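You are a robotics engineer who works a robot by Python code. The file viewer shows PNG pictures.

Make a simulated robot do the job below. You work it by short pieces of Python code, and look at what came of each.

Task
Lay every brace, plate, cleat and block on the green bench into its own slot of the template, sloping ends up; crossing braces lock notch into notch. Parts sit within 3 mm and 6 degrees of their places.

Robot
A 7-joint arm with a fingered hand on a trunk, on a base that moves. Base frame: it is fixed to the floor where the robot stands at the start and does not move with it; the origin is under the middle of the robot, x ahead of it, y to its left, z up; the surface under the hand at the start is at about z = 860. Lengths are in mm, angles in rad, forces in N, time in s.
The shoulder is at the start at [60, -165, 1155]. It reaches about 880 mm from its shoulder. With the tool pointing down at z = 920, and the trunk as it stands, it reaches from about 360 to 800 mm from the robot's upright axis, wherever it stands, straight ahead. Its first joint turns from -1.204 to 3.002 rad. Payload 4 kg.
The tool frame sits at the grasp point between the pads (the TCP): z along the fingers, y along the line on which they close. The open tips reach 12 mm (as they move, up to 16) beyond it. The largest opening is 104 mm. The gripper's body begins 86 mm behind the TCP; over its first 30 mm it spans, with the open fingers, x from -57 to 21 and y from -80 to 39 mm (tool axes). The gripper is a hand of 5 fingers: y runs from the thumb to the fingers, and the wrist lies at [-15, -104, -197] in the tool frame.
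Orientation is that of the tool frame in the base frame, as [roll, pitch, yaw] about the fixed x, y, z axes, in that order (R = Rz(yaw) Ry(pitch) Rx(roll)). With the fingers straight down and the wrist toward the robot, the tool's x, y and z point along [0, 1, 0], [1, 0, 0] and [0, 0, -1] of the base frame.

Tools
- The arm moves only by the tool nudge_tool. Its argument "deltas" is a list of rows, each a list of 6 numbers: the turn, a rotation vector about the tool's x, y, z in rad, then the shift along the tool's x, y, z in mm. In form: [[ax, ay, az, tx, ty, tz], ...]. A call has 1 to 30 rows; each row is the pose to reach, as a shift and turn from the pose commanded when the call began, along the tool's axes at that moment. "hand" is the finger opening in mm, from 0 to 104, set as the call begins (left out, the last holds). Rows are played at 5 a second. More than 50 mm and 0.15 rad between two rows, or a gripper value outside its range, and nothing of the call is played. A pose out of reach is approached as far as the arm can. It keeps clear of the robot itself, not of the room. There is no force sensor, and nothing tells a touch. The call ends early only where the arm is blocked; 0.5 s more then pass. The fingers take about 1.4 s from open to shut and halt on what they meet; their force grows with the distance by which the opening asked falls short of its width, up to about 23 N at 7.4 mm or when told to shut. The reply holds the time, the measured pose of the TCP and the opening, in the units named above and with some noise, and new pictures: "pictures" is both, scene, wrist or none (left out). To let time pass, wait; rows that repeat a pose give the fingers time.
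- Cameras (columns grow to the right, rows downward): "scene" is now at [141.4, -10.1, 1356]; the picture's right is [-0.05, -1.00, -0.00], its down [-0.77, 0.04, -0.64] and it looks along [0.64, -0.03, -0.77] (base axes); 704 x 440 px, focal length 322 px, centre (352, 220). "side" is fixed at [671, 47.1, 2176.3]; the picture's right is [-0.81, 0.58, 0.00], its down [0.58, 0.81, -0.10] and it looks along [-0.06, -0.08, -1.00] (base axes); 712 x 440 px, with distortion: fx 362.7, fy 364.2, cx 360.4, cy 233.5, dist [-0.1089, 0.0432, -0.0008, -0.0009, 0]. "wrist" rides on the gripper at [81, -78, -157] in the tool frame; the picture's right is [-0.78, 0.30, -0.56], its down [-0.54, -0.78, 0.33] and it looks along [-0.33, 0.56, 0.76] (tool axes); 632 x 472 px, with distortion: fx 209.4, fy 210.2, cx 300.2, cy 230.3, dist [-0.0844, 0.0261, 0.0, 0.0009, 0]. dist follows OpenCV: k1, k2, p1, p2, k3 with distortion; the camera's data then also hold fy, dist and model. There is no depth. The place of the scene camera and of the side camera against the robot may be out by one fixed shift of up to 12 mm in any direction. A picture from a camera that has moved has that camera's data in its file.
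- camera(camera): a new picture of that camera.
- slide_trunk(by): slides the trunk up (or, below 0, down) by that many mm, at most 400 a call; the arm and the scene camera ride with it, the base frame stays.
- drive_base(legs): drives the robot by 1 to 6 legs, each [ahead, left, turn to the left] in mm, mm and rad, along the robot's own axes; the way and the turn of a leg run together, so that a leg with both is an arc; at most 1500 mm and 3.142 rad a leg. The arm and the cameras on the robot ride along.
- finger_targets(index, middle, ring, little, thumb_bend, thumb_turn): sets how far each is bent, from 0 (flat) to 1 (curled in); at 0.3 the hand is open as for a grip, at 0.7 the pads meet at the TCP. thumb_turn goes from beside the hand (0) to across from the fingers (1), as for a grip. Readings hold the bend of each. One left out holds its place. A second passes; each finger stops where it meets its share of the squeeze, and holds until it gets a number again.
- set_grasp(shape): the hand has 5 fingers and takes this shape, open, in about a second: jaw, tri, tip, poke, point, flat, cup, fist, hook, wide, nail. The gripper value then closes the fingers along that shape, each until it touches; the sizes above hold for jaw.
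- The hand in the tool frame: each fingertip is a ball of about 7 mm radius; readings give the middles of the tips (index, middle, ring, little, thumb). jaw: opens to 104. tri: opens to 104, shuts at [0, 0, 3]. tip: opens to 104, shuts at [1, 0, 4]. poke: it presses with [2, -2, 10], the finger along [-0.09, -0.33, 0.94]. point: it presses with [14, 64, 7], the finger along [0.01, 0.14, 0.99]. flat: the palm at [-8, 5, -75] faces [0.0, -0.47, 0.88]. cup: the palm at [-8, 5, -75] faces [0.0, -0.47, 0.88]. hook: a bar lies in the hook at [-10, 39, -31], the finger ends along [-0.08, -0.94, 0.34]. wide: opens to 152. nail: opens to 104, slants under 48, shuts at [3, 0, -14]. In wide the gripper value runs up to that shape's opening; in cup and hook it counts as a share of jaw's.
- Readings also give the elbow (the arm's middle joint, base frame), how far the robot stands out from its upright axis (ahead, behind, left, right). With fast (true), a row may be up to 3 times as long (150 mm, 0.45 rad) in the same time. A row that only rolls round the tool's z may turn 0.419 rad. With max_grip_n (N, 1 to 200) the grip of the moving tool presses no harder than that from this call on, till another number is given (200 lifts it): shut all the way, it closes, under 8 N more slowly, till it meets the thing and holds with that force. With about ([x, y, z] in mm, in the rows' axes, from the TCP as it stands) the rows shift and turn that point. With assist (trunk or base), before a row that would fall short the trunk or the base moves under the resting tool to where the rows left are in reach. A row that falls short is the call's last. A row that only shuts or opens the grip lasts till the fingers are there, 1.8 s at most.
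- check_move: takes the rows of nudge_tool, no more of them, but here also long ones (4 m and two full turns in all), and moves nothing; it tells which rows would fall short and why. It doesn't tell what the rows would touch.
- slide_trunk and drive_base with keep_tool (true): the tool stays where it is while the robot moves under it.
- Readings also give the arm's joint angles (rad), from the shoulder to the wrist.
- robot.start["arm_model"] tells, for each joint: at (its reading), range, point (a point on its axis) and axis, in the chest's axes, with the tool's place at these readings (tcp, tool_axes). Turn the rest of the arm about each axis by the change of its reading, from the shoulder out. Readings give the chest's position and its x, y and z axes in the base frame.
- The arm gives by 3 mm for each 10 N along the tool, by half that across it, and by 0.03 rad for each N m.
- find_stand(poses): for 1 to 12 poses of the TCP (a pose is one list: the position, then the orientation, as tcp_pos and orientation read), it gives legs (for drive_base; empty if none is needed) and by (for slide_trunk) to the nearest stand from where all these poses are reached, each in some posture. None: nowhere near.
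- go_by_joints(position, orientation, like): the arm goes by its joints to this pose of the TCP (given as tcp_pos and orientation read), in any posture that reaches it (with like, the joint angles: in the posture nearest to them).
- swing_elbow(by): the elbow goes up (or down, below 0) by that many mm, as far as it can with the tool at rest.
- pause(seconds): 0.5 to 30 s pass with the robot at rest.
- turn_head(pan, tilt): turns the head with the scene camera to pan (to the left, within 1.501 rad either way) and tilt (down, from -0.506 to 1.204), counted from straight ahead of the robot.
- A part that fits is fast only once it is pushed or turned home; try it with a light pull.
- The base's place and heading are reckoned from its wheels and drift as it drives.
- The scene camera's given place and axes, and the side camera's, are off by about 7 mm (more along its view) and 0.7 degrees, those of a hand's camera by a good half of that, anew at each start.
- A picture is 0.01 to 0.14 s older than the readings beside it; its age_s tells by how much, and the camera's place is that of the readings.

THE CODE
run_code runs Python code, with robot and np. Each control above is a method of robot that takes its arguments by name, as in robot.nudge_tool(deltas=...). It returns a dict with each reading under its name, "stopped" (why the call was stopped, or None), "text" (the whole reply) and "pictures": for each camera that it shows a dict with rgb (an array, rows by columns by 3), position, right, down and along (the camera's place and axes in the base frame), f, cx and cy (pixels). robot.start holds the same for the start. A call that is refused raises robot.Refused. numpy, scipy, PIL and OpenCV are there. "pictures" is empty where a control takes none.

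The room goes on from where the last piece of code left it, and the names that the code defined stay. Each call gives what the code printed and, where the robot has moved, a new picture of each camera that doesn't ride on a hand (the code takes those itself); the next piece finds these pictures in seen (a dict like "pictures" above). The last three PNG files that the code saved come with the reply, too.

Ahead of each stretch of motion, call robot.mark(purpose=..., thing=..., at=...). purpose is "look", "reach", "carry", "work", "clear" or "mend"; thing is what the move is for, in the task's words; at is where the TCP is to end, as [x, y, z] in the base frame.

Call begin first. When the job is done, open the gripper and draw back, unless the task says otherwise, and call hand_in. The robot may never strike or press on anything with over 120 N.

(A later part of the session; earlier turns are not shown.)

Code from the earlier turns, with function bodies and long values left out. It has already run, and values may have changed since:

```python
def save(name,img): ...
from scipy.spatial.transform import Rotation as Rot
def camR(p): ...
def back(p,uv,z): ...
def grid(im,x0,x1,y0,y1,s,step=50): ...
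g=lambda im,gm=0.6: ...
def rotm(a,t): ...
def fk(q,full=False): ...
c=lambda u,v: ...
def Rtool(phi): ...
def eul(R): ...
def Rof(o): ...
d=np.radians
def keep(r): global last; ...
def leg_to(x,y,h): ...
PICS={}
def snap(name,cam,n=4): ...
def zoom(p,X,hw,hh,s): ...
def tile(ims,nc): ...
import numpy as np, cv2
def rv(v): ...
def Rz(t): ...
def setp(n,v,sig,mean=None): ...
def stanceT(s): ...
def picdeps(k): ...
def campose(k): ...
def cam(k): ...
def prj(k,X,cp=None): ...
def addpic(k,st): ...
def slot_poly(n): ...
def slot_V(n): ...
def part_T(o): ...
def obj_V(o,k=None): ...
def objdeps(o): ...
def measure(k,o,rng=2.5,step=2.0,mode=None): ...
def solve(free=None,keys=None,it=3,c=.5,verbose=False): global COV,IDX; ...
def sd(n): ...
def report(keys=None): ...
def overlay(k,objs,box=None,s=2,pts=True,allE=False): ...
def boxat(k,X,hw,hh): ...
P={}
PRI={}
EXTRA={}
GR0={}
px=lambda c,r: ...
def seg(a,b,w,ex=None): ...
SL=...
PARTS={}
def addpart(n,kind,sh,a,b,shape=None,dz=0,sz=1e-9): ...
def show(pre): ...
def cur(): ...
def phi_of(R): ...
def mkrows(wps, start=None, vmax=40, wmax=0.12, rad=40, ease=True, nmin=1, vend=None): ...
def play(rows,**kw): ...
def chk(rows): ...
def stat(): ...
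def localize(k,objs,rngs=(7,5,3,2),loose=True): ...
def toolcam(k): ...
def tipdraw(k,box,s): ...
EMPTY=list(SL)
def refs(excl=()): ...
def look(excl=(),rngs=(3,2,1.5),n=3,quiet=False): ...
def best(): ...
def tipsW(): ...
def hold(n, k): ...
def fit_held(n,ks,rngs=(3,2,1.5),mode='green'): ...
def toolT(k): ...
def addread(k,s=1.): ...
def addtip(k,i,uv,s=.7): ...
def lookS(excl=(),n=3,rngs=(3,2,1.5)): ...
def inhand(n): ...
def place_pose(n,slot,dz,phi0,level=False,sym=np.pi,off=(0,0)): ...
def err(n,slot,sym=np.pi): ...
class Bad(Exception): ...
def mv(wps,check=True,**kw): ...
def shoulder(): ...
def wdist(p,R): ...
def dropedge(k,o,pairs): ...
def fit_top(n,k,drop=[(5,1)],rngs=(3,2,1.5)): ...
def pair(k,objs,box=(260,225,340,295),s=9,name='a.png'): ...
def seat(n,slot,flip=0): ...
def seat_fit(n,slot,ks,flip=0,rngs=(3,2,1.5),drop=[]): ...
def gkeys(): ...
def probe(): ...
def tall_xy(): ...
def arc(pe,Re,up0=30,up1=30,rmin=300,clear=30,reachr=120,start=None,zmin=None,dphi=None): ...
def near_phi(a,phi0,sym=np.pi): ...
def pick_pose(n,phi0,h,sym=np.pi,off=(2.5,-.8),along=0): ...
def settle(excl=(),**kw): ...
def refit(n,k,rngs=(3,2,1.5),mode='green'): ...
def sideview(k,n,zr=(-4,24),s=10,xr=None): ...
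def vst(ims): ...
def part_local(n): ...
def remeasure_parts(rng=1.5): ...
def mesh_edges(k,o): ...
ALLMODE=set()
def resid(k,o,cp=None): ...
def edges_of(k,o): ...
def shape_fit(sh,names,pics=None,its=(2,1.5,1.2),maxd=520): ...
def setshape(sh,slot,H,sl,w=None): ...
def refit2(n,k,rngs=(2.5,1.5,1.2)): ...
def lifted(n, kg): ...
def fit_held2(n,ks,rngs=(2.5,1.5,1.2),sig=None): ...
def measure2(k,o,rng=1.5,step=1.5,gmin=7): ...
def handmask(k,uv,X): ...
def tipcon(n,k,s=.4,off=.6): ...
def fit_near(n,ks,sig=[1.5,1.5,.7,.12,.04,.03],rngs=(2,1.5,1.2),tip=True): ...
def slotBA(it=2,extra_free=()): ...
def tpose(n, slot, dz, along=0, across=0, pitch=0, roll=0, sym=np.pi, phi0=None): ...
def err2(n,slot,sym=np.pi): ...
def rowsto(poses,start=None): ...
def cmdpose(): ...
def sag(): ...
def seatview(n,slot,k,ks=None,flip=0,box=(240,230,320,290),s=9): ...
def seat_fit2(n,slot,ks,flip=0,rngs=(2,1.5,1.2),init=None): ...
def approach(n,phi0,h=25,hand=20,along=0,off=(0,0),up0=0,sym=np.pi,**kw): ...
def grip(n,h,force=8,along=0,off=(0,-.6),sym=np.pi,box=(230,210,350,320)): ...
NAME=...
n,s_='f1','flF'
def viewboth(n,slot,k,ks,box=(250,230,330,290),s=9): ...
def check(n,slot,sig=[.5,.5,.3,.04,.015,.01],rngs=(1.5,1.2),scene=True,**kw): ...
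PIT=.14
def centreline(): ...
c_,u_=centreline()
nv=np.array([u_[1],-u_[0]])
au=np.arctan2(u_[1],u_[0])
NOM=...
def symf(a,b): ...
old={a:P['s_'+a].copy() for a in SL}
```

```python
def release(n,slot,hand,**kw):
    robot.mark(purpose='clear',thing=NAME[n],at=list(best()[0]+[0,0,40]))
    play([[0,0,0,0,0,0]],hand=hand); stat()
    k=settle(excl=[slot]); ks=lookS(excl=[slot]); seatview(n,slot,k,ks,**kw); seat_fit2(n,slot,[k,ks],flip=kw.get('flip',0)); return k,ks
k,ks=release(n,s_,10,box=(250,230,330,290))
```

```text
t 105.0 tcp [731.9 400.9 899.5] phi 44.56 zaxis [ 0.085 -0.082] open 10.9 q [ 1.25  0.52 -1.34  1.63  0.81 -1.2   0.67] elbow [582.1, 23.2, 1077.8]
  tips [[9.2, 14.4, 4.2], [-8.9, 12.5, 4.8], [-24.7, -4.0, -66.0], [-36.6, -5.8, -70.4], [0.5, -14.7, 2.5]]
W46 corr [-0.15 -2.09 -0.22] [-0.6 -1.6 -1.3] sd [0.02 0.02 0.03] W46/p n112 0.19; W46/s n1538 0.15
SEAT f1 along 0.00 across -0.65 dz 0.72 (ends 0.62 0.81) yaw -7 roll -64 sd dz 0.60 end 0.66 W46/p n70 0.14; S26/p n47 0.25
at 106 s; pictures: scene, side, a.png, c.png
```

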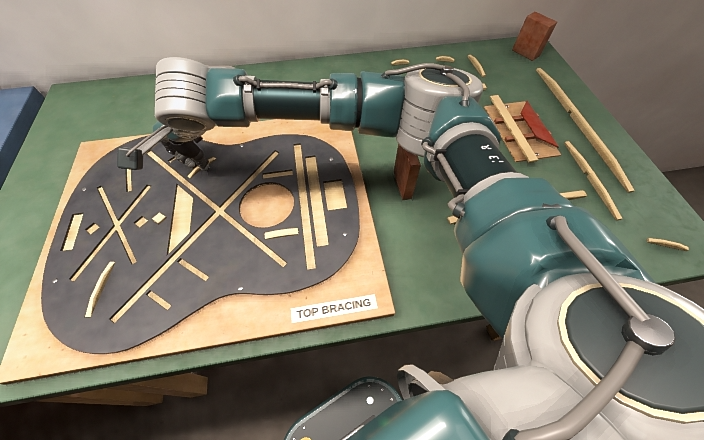

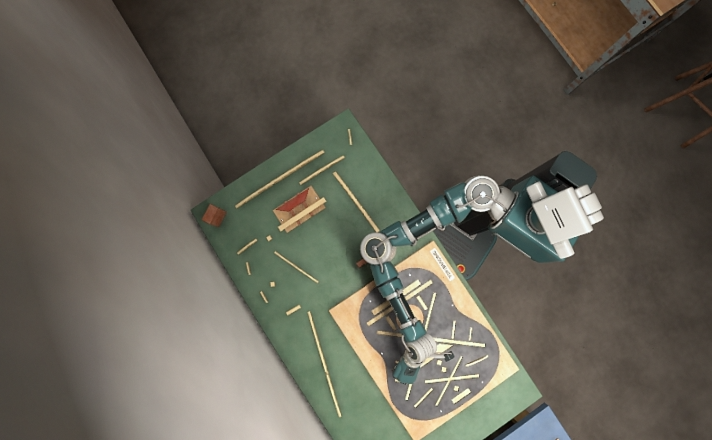

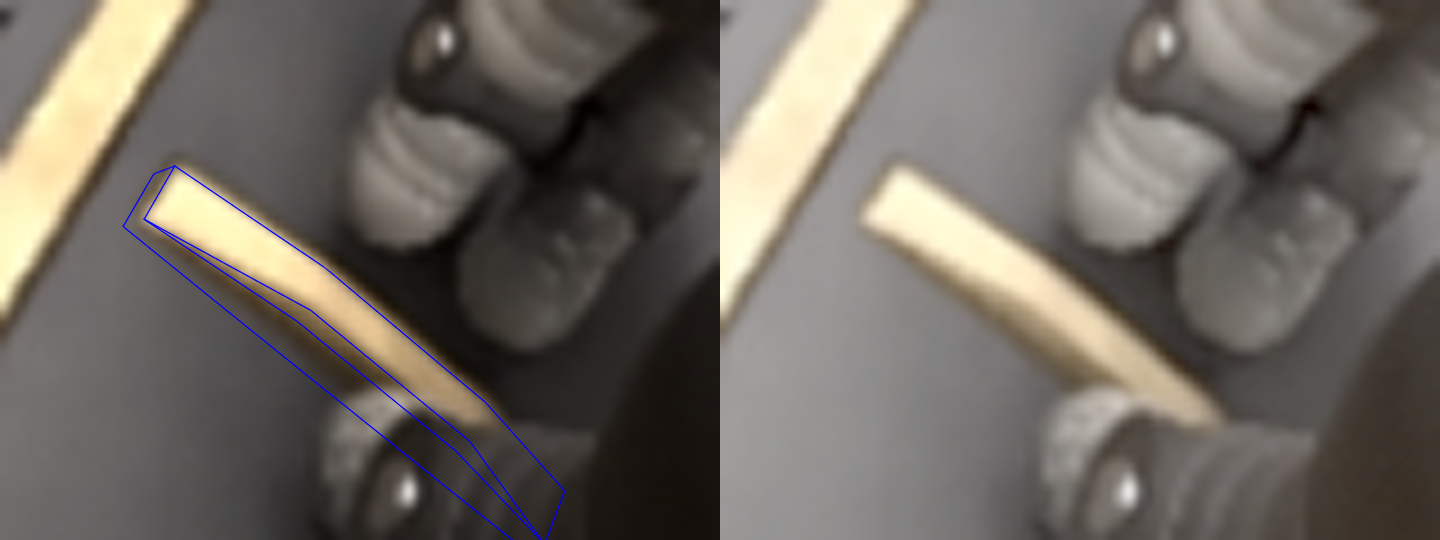

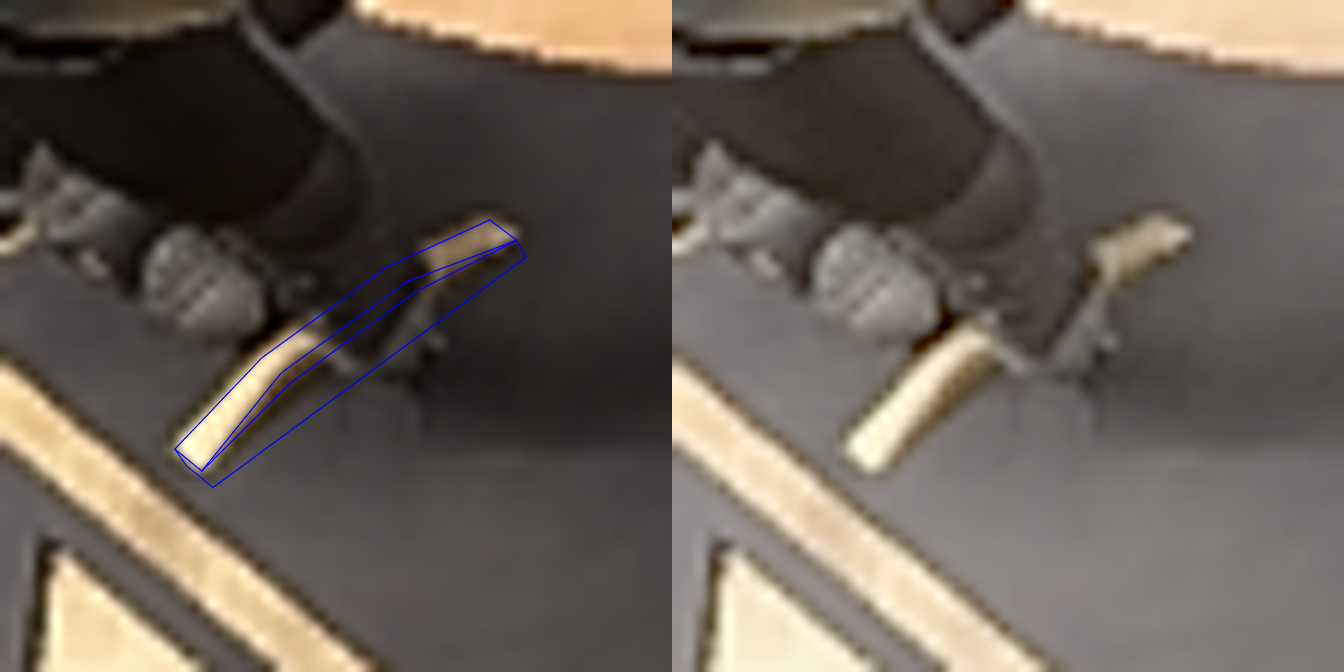

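```python
EMPTY.remove(s_); SEATED={'sh2':'shN','k1':'c3','tone1':'toneN','f1':'flF'}; SEATPICS={'f1':[k,ks],'tone1':['W37','S20','W38','S21']}
for f in(-28,152):
    pe,Re=pick_pose('f2',d(f),25,off=(0,0)); w=arc(pe,Re,up0=30,up1=20); rows=mkrows(w,start=best()); print(f,len(rows),chk(rows)[:260])
```

```text
-28 33 every row is in reach
fingertips at the last pose, as now bent (base frame): [[423.0, -385.0, 880.0], [412.0, -401.0, 879.0], [391.0, -408.0, 951.0], [384.0, -418.0, 955.0], [393.0, -380.0, 882.0]]
152 33 would fall short: row 28, 29, 30 (row 28: joint 6, 7 at its end (1 is at the shoulder); short by 6.0 mm and 0.017 rad; another posture of the arm reaches the last pose; with assist the robot looks for a place from which the rows are in reach)
fingertips at the
at 106 s; pictures: scene, side
```

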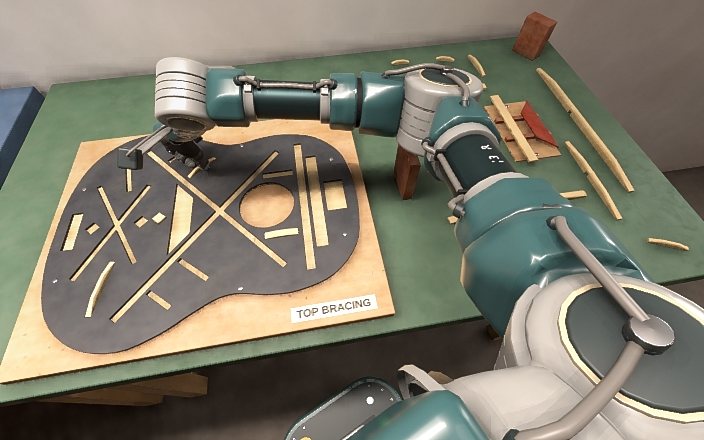

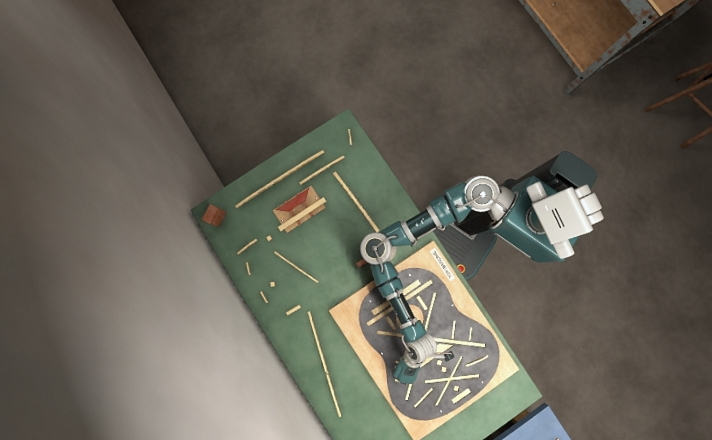

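```python
def mv(wps,check=True,start=None,**kw):
    pk={a:kw.pop(a) for a in('vmax','wmax','rad','ease','nmin') if a in kw}; st_=start or best()
    rows=mkrows(wps,start=st_,**pk)
    if 30<len(rows)<=36 and 'vmax' not in pk:
        f=len(rows)/29.5; rows=mkrows(wps,start=st_,**dict(pk,vmax=40*f,wmax=.12*f))
    a=np.vstack([np.zeros(6),rows]); 
    if np.linalg.norm(np.diff(a[:,3:],axis=0),axis=1).max()>49.8: raise Bad('step too long')
    if check:
        t=chk(rows)
        if not t.startswith('every row is in reach'): raise Bad(t)
    return play(rows,**kw)
n,s_='f2','flN'
k=approach(n,d(-28),up0=30); pair(k,[('p',n)],(230,210,350,320),6)
```

```text
t 112.5 tcp [ 406.  -389.4  884. ] phi -28.28 zaxis [-0.001  0.002] open 19.1 q [ 1.08  2.53 -1.93  1.86  1.86 -0.21 -0.02] elbow [101.6, -215.2, 1289.2]
  tips [[8.8, 17.1, 4.5], [-9.1, 16.7, 4.5], [-24.9, -7.5, -56.9], [-35.5, -8.2, -61.5], [0.2, -17.9, 3.1]]
W47 corr [-1.23 -0.82 -0.25] [2.8 1.7 0.6] sd [0.21 0.12 0.24] W47/p n513 0.35
refit f2 [0.021 1.174 0.01 ] W47/p n80 0.28
off [-2.55  2.35 -0.76]
at 113 s; pictures: scene, side, a.png
```

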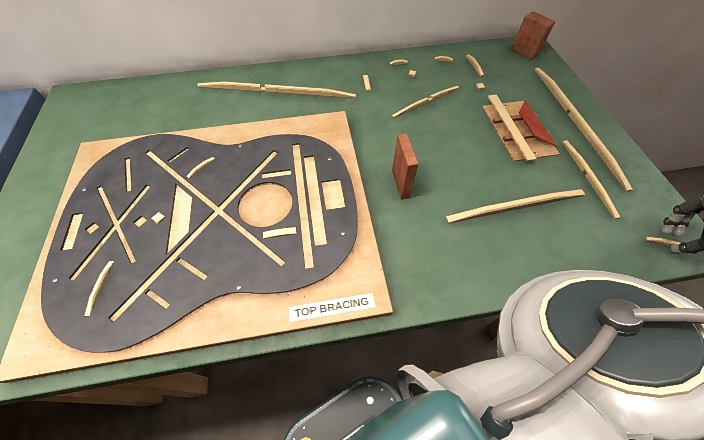

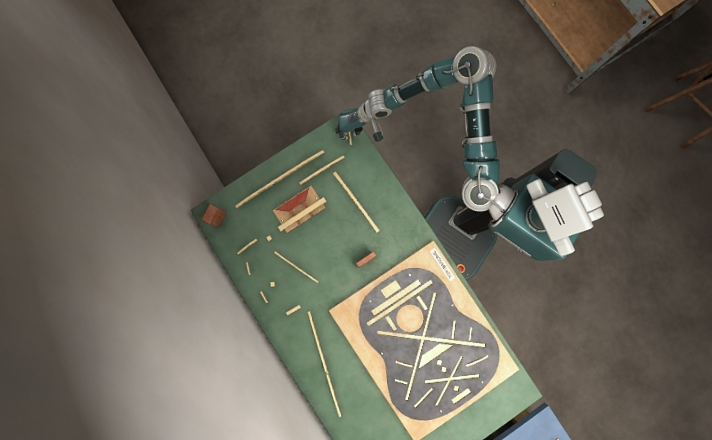

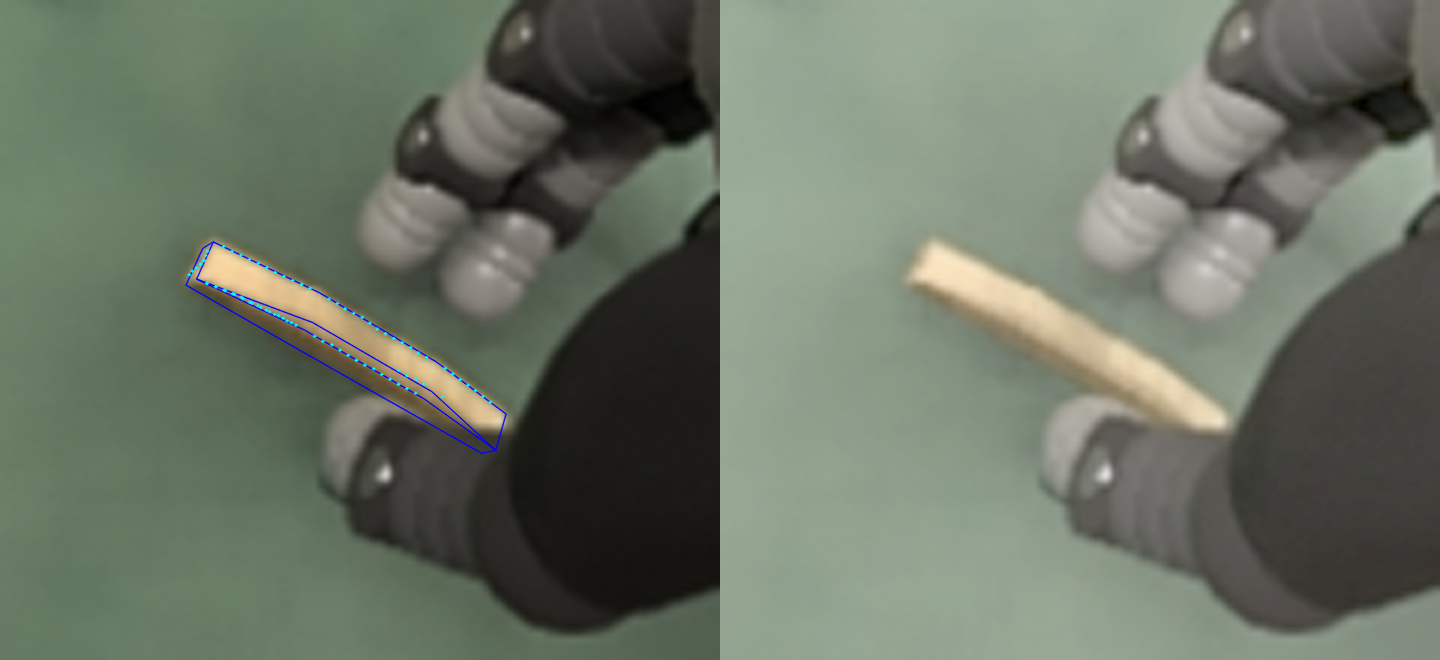

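```python
def localize(k,objs,rngs=(7,5,3,2),loose=True):
    sg=PRI['p_'+k][1].copy()
    if loose: PRI['p_'+k][1][:]=[6,6,6,.02,.02,.02]
    for i,rng in enumerate(rngs):
        for o in objs:
            if o[0]=='p' and PARTS[o[1]][0]=='brace' and i>0 and rng<=2: measure2(k,o,rng,2.5)
            else: ALLMODE.discard((k,o)); measure(k,o,rng)
        solve(free=['p_'+k],keys=[(k,o) for o in objs],c=max(.4,rng/4),it=3)
    s_=sd('p_'+k); PRI['p_'+k][1][:]=sg
    return P['p_'+k].copy(),s_
def addpic(k,st):
    p=PICS[k]; p['st']=st; p['R0']=camR(p); p['Rt']=Rof(p['read']['orientation']); p['pt']=np.array(p['read']['tcp_pos'])
    setp('p_'+k,np.zeros(6),{'wrist':[.8]*3+[.0018]*3,'scene':[.8]*3+[.002]*3,'side':[.01]*3+[1e-5]*3}[p['cam']])
    im=p['rgb'].astype(np.float32); p['lum']=(im[...,0]+im[...,1])/2
    gm=(im[...,1]>im[...,0]+8)&(im[...,1]>im[...,2]+10)
    kk=np.median(im[...,0][gm]/im[...,1][gm]) if gm.sum()>500 else .82
    p['chr']=im[...,0]-kk*im[...,1]
kg=grip(n,12.6)
for f in(-43,137):
    pe,Re=tpose(n,s_,13.5,-.5,0,PIT,.03,phi0=d(f)); rows=mkrows(arc(pe,Re,up0=30,up1=20),start=best()); print(f,len(rows),chk(rows)[:260])
```

```text
t 115.4 tcp [ 409.  -389.8  874.3] phi -27.88 zaxis [-0.001  0.002] open 0.0 q [ 1.08  2.5  -1.96  1.85  1.85 -0.18 -0.01] elbow [106.3, -217.1, 1284.5]
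  tips [[8.0, 4.0, 4.9], [-8.6, 8.4, 3.6], [-24.9, -7.0, -60.0], [-35.8, -8.4, -66.9], [-1.6, -11.0, 3.0]]
sag [1.  1.5 0.7] [0.8 1.  1.4]
W48 corr [-0.98  0.25 -1.41] [0.9 0.3 0.8] sd [0.19 0.12 0.27] W48/p n681 0.30
refit f2 [ 9.475 21.707  0.169] W48/p n8 0.31
in hand [23.33  -4.044 12.627] [-3.141 -0.001 -0.171]
-43 33 every row is in reach
fingertips at the last pose, as now bent (base frame): [[511.0, 394.0, 899.0], [501.0, 381.0, 903.0], [486.0, 388.0, 968.0], [478.0, 384.0, 976.0], [495.0, 401.0, 903.0]]
137 34 every row is in reach
fingertips at the last pose, as now bent (base frame): [[524.0, 424.0, 899.0], [534.0, 437.0, 902.0], [549.0, 430.0, 968.0], [557.0, 435.0, 976.0], [540.0, 418.0, 903.0]]
at 115 s; pictures: scene, side, b.png
```

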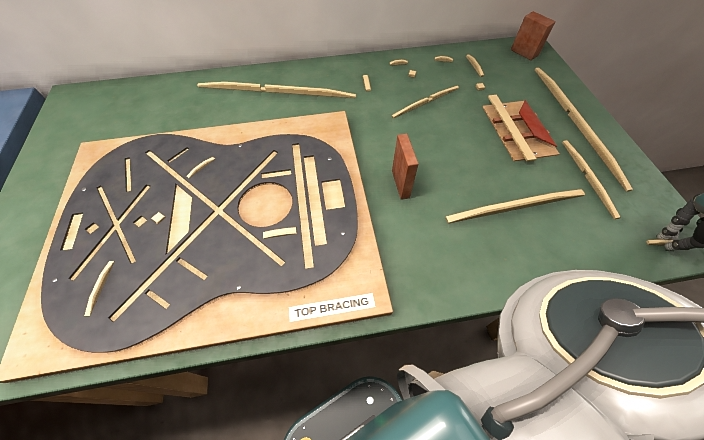

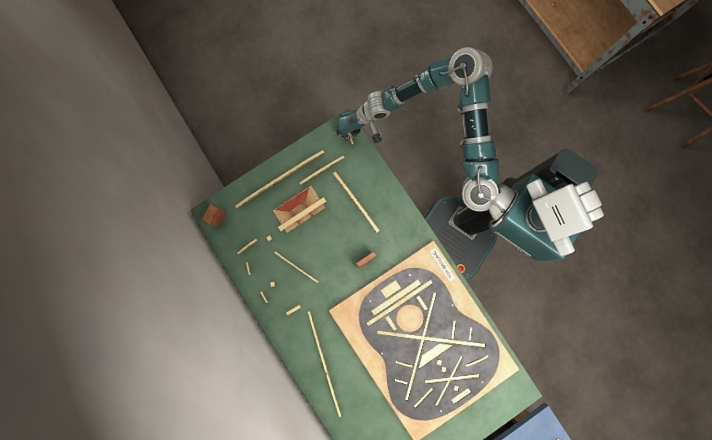

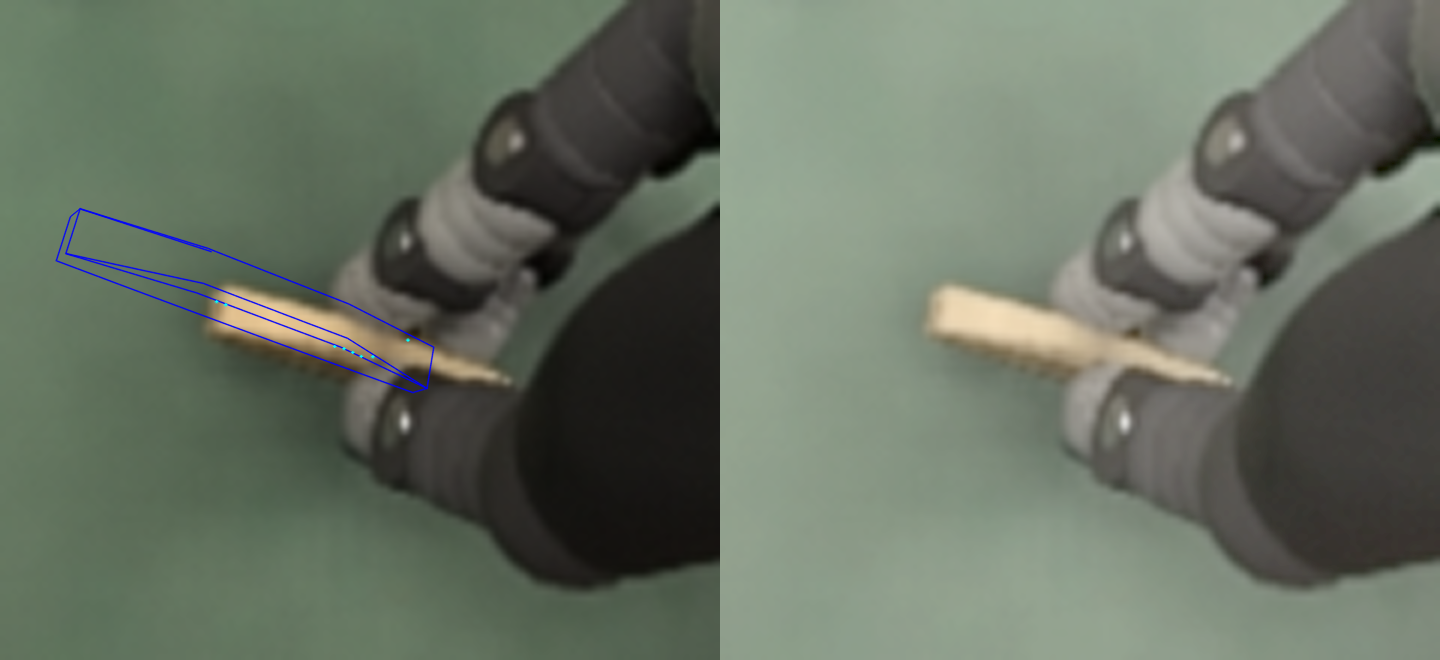

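```python
def init_from_tips(n,k,off=.6):
    # set the bench pose of n to agree with the fingertips at picture k
    t=np.array(PICS[k]['read']['fingertips']); Rt,pt=toolT(k); o=P['o_'+n]
    dv=Rt@(t[0]-t[1]) if PICS[k]['read']['shape']=='tri' else Rt@np.cross(t[0]-t[4],[0,0,1])
    a=np.arctan2(dv[1],dv[0]); o[2]+=(a-o[2]+np.pi/2)%np.pi-np.pi/2
    f=t[:2].mean(0) if PICS[k]['read']['shape']=='tri' else t[0]; mid=Rt@((f+t[4])/2+[0,off,0])+pt; nv=np.array([-np.sin(o[2]),np.cos(o[2])]); o[:2]+=((mid[:2]-o[:2])@nv)*nv
    PRI['o_'+n][0][:]=o; PRI['o_'+n][1][:3]=[1.5,1.5,.08]
def regrip_fit(n,kg,box=(230,210,350,320)):
    o=P['o_'+n].copy(); init_from_tips(n,kg); (refit2 if PARTS[n][0]=='brace' else refit)(n,kg); hold(n,kg); print('in hand',P['g_'+n][:3],Rot.from_matrix(GR0[n]).as_euler('xyz'))
    pair(kg,[('p',n)],box,720//(box[2]-box[0]),'b.png'); lifted(n,kg); P['o_'+n][:]=o
def grip(n,h,force=8,along=0,off=(0,-.6),sym=np.pi,box=(230,210,350,320),hand=0):
    pe,Re=pick_pose(n,phi_of(best()[1]),h,off=off,along=along,sym=sym)
    mv([(pe+[0,0,6],Re),(pe,Re)],vmax=7,rad=0); s0=sag()
    play([[0,0,0,0,0,0]],hand=hand,max_grip_n=force); stat(); print('sag',s0.round(1),sag().round(1))
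    kg=look(excl=[n]); regrip_fit(n,kg,box); return kg
regrip_fit(n,kg)
def lift_check(n,s_,zs=(4,11,20,28),box=(250,230,330,290),sig=[1.5,1.5,.7,.1,.04,.05]):
    robot.mark(purpose='carry',thing=NAME[n],at=[*P['s_'+s_][:2],895])
    play([[0,0,0,0,0,-z] for z in zs]); stat()
    k=look(); tipcon(n,k); fit_held2(n,[k],sig=sig); EXTRA.pop(('tipcon',n)); pair(k,[('g',n)],box,720//(box[2]-box[0])); return k
k=lift_check(n,s_)
```

```text
refit f2 [-0.422 -1.028 -0.069] W48/p n82 0.32
in hand [-1.324 -1.887 12.612] [-3.141 -0.001 -0.19 ]
t 116.6 tcp [ 407.9 -389.7  901.6] phi -27.94 zaxis [ 0.    -0.001] open 0.0 q [ 1.08  2.56 -1.88  1.87  1.88 -0.27 -0.04] elbow [90.4, -205.3, 1290.8]
  tips [[8.0, 4.0, 4.9], [-8.6, 8.4, 3.6], [-24.3, -4.6, -65.4], [-37.6, -6.2, -70.3], [-0.2, -11.4, 3.5]]
W49 corr [ 1.06  0.65 -0.65] [ 1.5 -1.4 -0.4] sd [0.19 0.14 0.31] W49/p n660 0.29
in hand [-1.08 -2.38 12.93] rot [  43.   -6. -162.] sd [0.46 0.43 0.56] [44. 34. 14.] W49/g n77 0.32
at 117 s; pictures: scene, side, b.png, a.png
```

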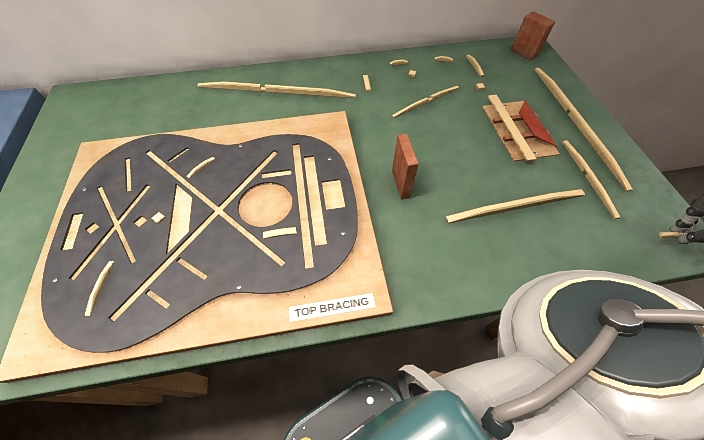

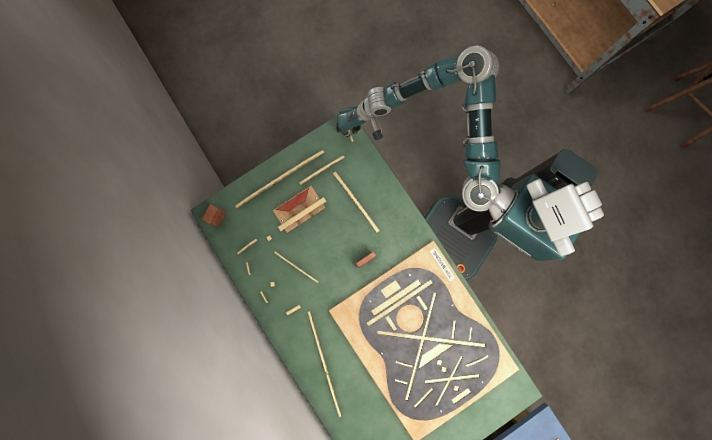

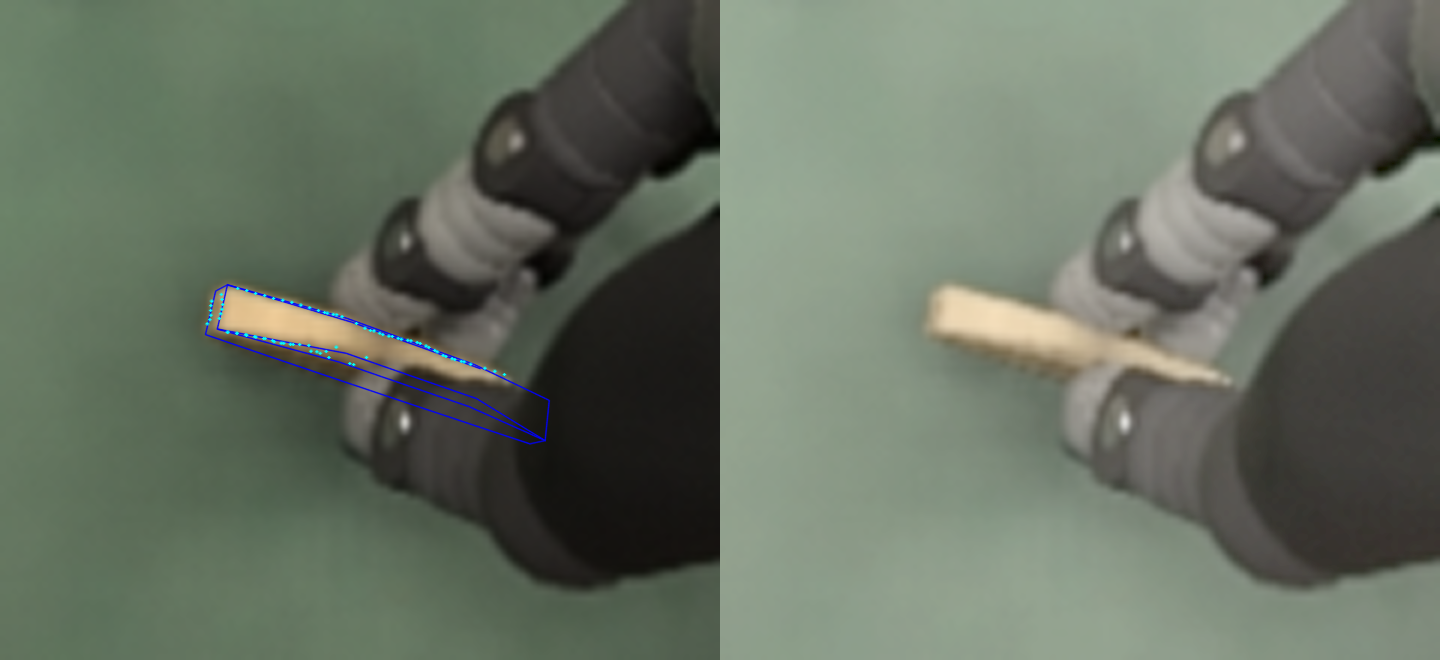

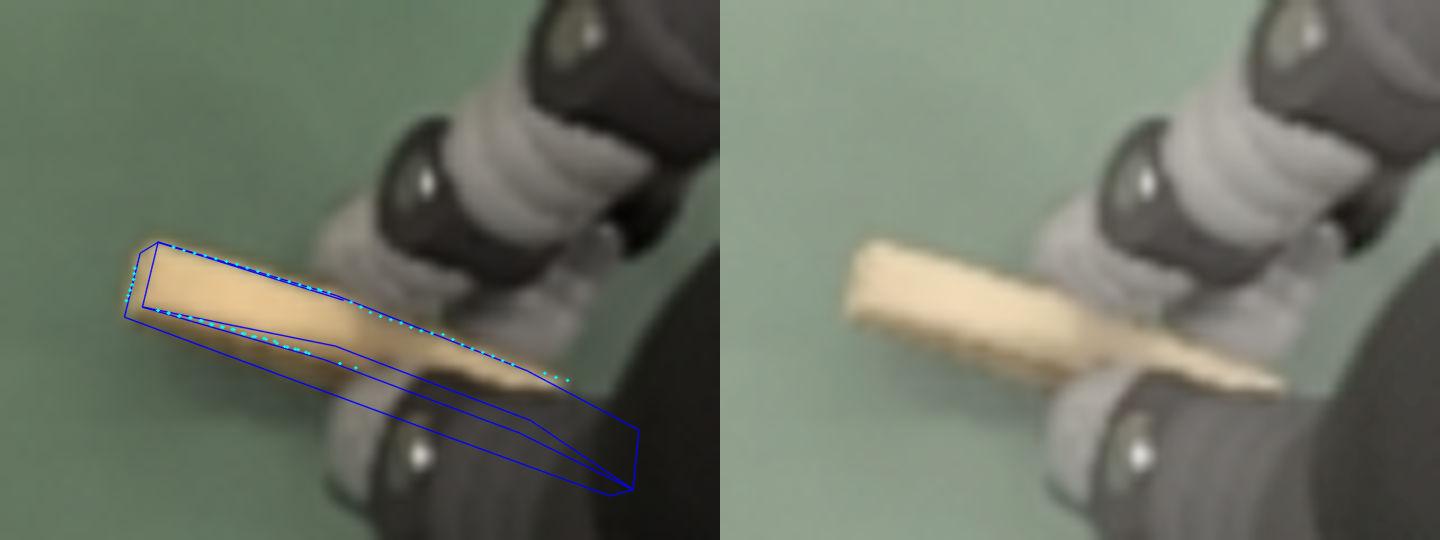

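```python
pe,Re=tpose(n,s_,13.5,-.3,-.3,PIT,.03,phi0=d(137))
mv(arc(pe,Re,up0=0,up1=20)); stat(); k,ks,e=check(n,s_,sig=[1.5,1.5,.7,.1,.04,.05],rngs=(2.5,1.5,1.2))
```

```text
t 123.7 tcp [516.4 406.4 903.2] phi 127.47 zaxis [0.084 0.104] open 0.0 q [ 1.02  0.55 -1.11  1.92  1.49 -1.24 -0.71] elbow [552.5, 9.5, 1016.9]
  tips [[7.9, 5.0, 5.0], [-9.0, 8.0, 4.2], [-25.0, -4.2, -66.1], [-37.6, -6.2, -70.3], [1.2, -11.2, 1.6]]
W50 corr [-0.04 -1.71 -1.36] [1.5 0.1 0.6] sd [0.06 0.04 0.08] W50/s n698 0.16
in hand [-0.88 -2.22 12.66] rot [ 127.   -0. -134.] sd [0.26 0.28 0.35] [32. 16.  7.] W50/g n58 0.23; S27/g n67 0.32
ERR along -0.46 across -3.90 (ends +-2.89/--4.90) h 10.66 (ends 6.78/14.53) yaw 32.1 pitch 124 roll 110
at 124 s; pictures: scene, side, a.png, c.png
```

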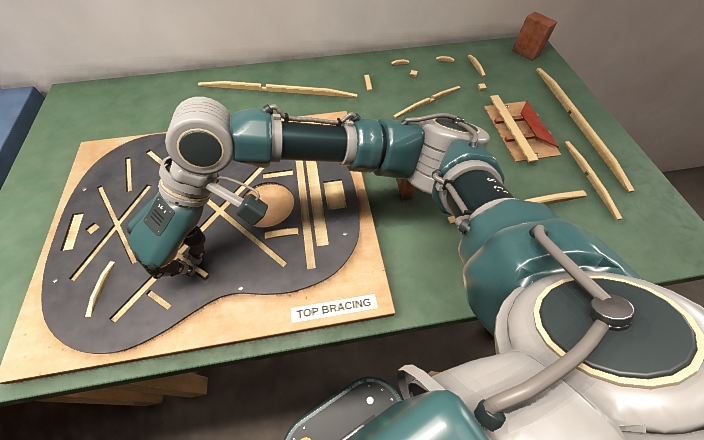

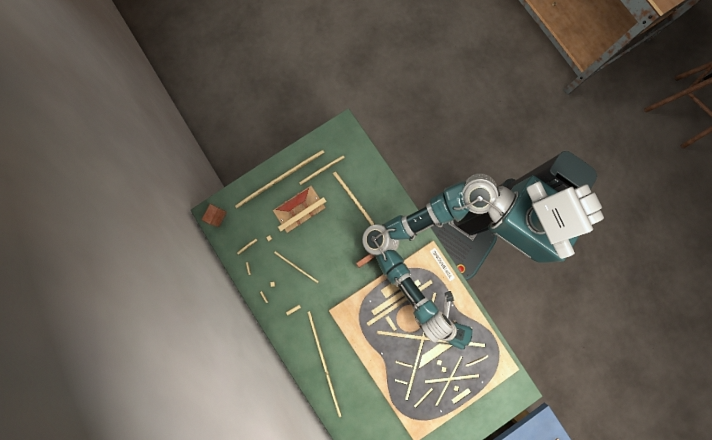

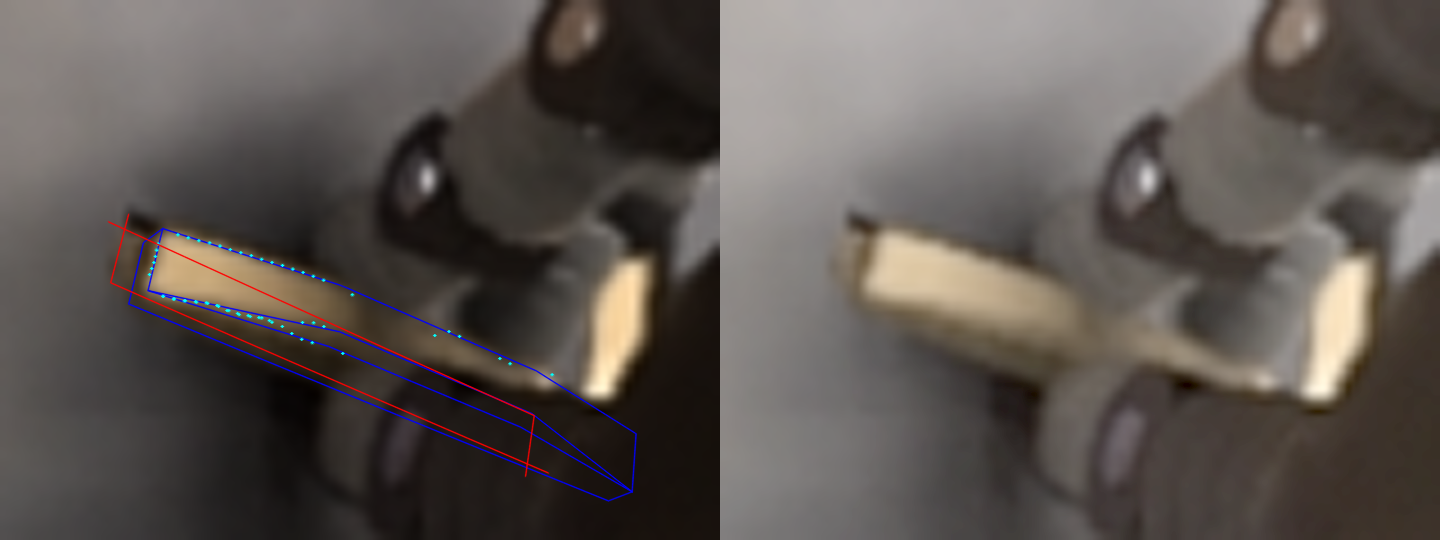

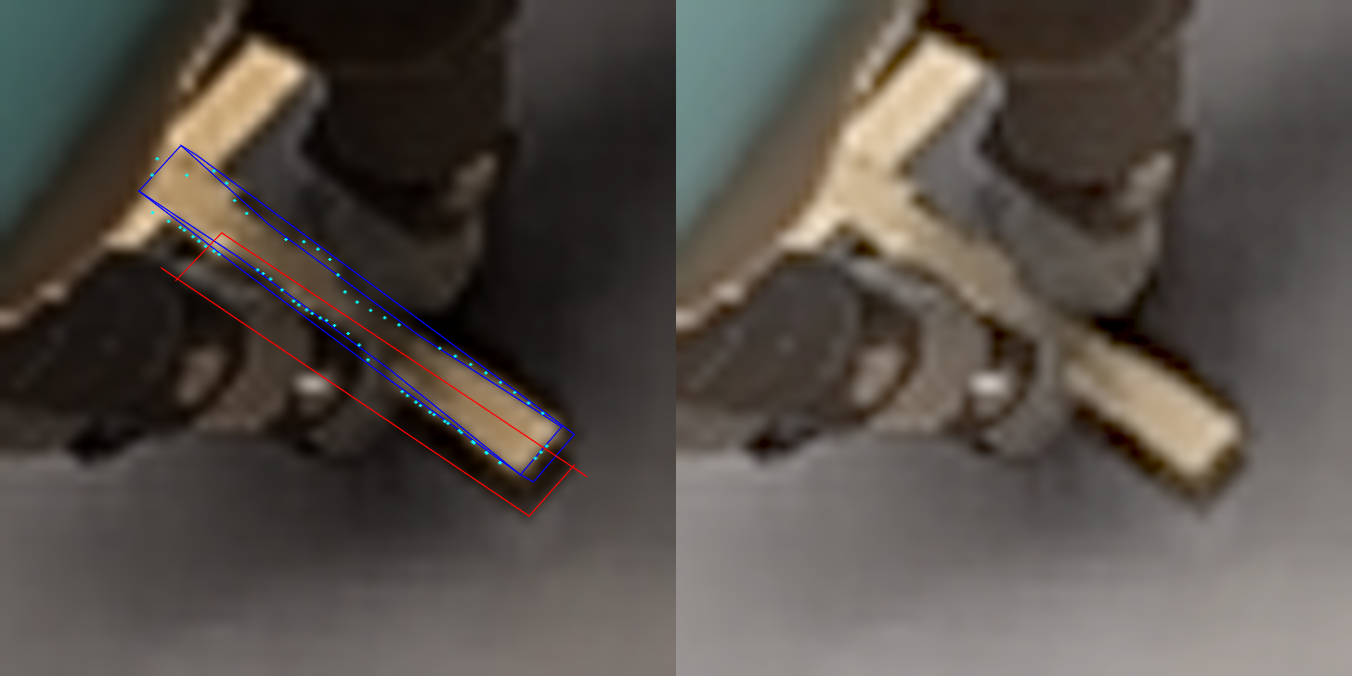

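```python
snap('D2','side',3); addpic('D2',0)
ALLMODE.discard((ks,('p','tail')))
a_=np.hstack([overlay(ks,[('p','tail')],boxat(ks,[629,24,880],35,35),10,0),overlay('D2',[('p','tail')],boxat('D2',[629,24,920],35,35),10,0)]); save('b.png',a_)
robot.mark(purpose='carry',thing=NAME[n],at=list(best()[0]))
r=keep(robot.swing_elbow(by=100)); stat()
k,ks,e=check(n,s_)
print(report([(ks,('p','tail'))]), resid(ks,('p','tail')).mean())
```

```text
t 125.5 tcp [516.  406.1 903.7] phi 127.47 zaxis [0.084 0.104] open 0.0 q [ 1.39  0.62 -1.57  1.92  1.71 -0.9  -0.73] elbow [580.7, -4.7, 1116.9]
  tips [[9.4, 5.4, 4.7], [-9.0, 8.0, 4.2], [-25.0, -4.2, -66.1], [-37.6, -6.2, -70.3], [-0.2, -11.5, 3.9]]
W51 corr [-0.66 -2.71  0.8 ] [ 0.2 -0.9 -0.3] sd [0.06 0.04 0.08] W51/s n713 0.17
in hand [-1.07 -2.32 12.57] rot [ 110.    2. -129.] sd [0.2  0.21 0.22] [25. 10.  5.] W51/g n63 0.21; S28/g n67 0.33
ERR along 0.00 across -3.39 (ends +-2.24/--4.53) h 11.05 (ends 7.22/14.88) yaw 36.6 pitch 122 roll 92
S28/p n66 0.43
None 0.07519807153984186
at 126 s; pictures: scene, side, b.png, a.png, c.png
```

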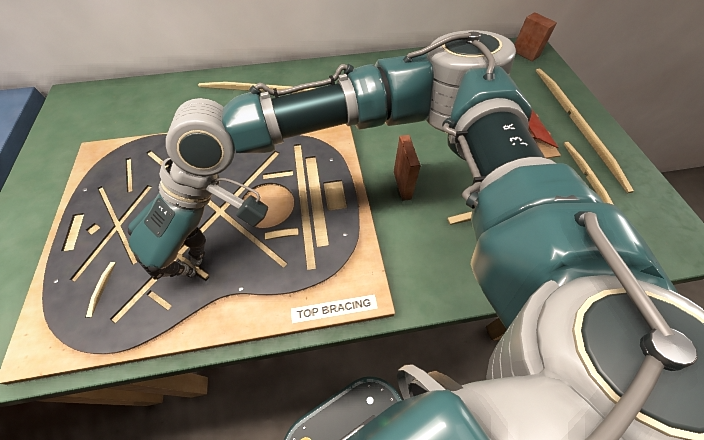

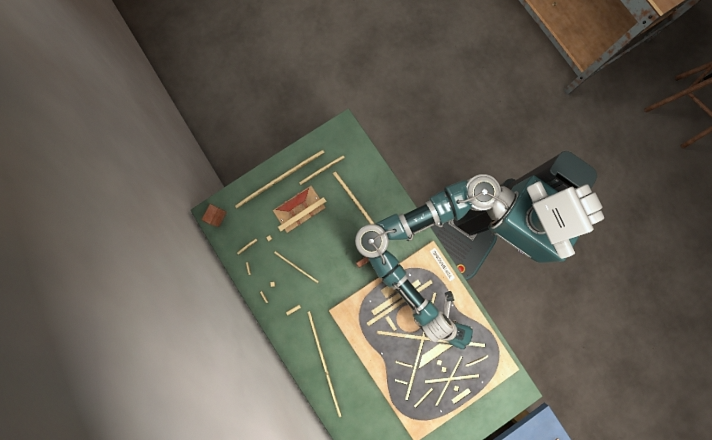

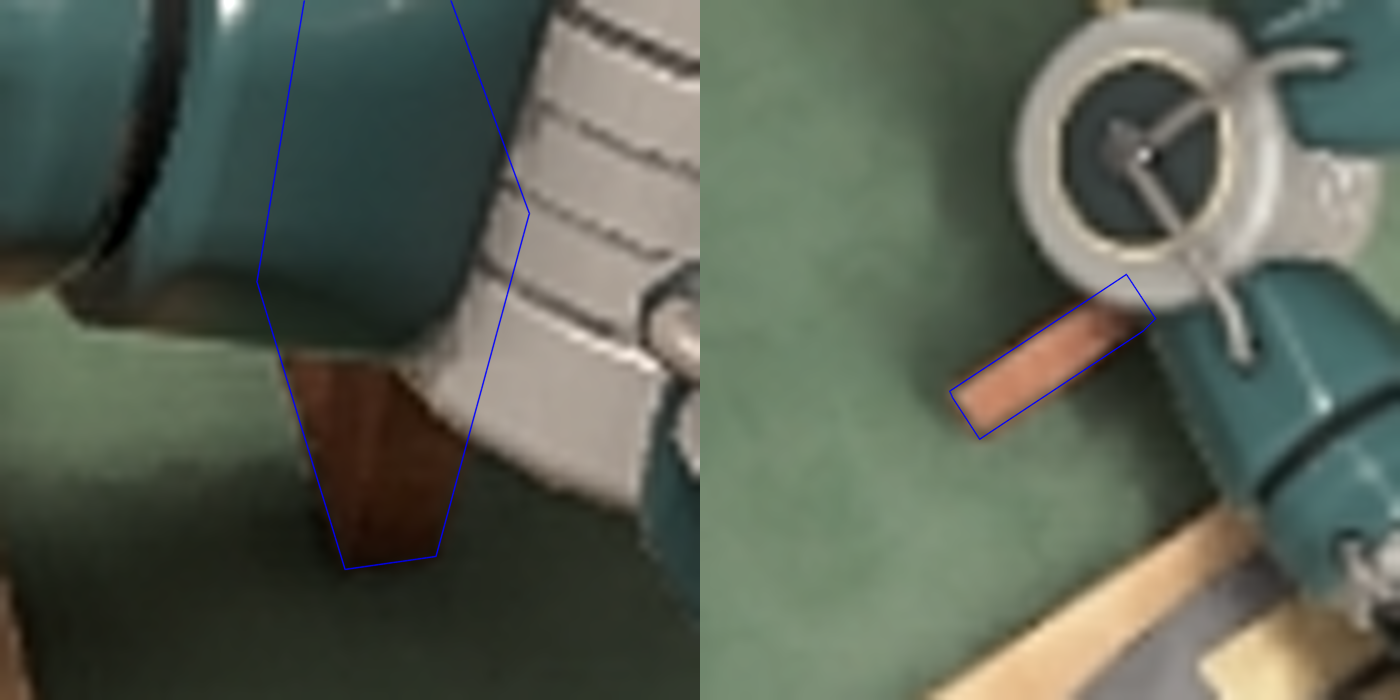

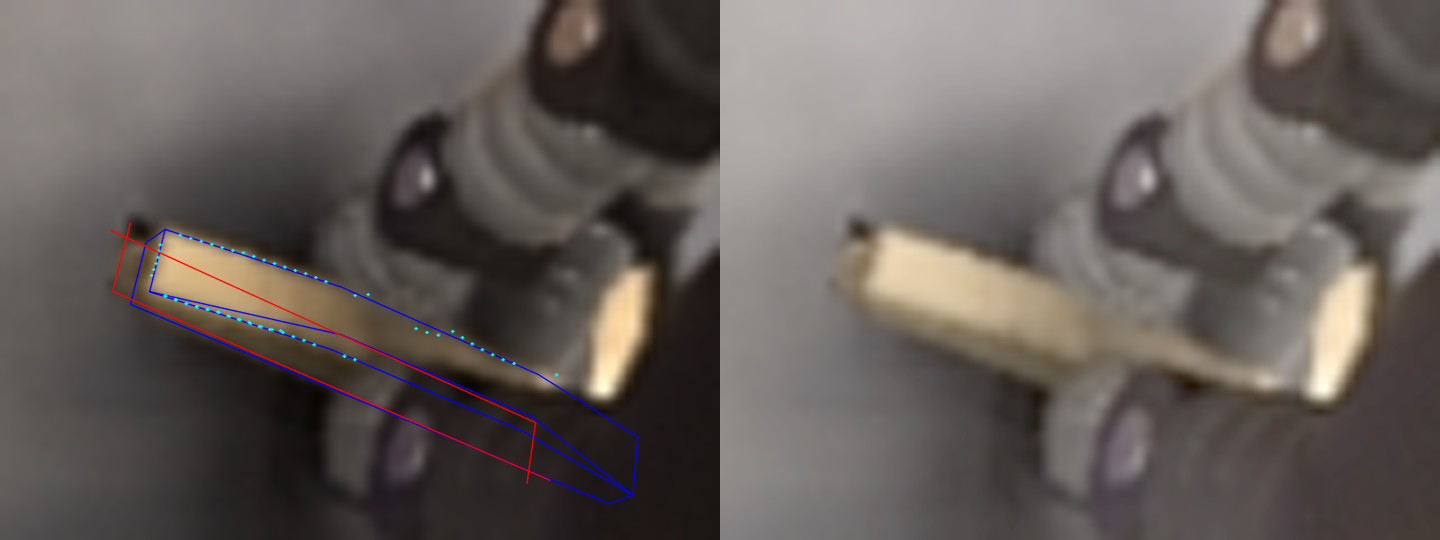

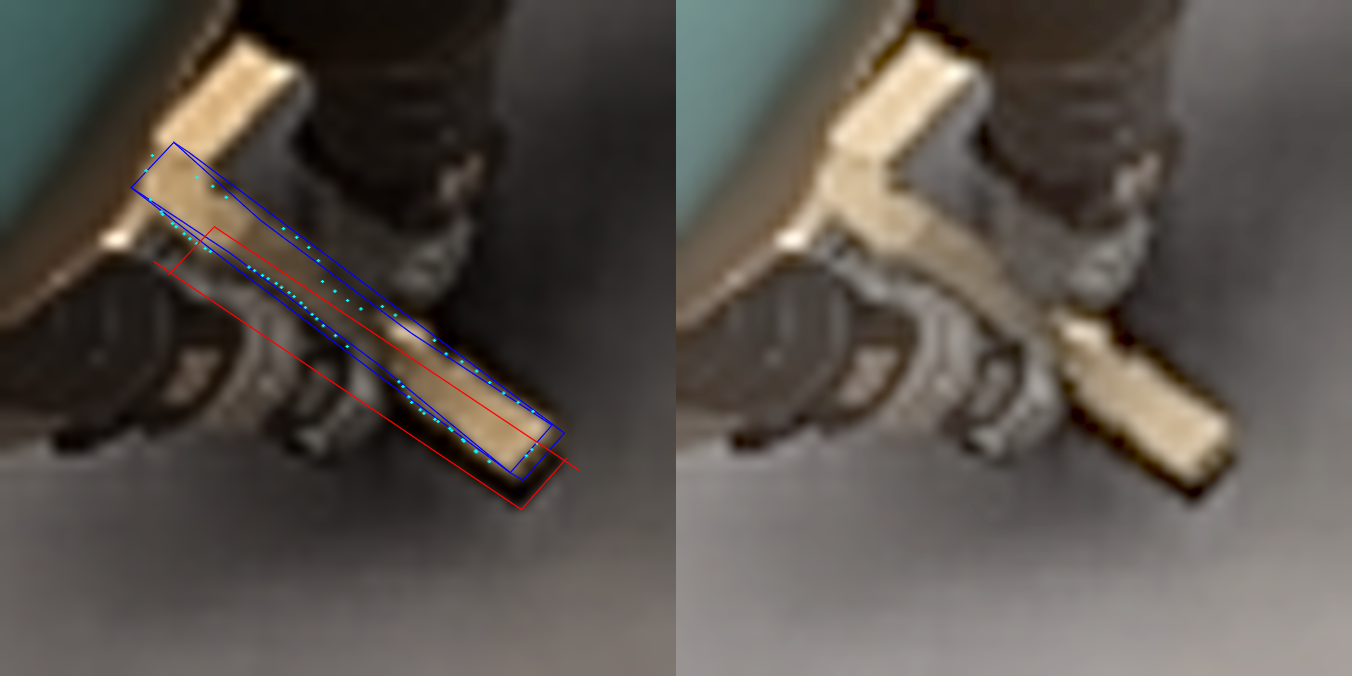

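```python
RL=.065
mv([tpose(n,s_,9.6,-.3,-.15,PIT,RL)],vmax=4,wmax=.04); k,ks,e=check(n,s_); stat()
```

```text
W52 corr [-0.6  -2.78  0.3 ] [0.  1.1 0.7] sd [0.05 0.04 0.08] W52/s n729 0.16
in hand [-1.19 -2.17 12.67] rot [ 102.   -0. -129.] sd [0.21 0.21 0.22] [25. 11.  5.] W52/g n64 0.23; S29/g n67 0.47
ERR along -0.30 across -0.49 (ends +-0.42/--0.57) h 8.62 (ends 4.12/13.12) yaw 2.4 pitch 144 roll 54
t 127.4 tcp [514.5 407.7 900.2] phi 129.85 zaxis [0.068 0.143] open 0.0 q [ 1.36  0.62 -1.55  1.92  1.75 -0.9  -0.81] elbow [577.7, -6.5, 1107.0]
  tips [[7.3, 4.8, 4.9], [-10.7, 7.4, 3.6], [-25.0, -4.2, -66.1], [-37.6, -6.2, -70.3], [-0.2, -11.5, 3.9]]
at 127 s; pictures: scene, side, a.png, c.png
```

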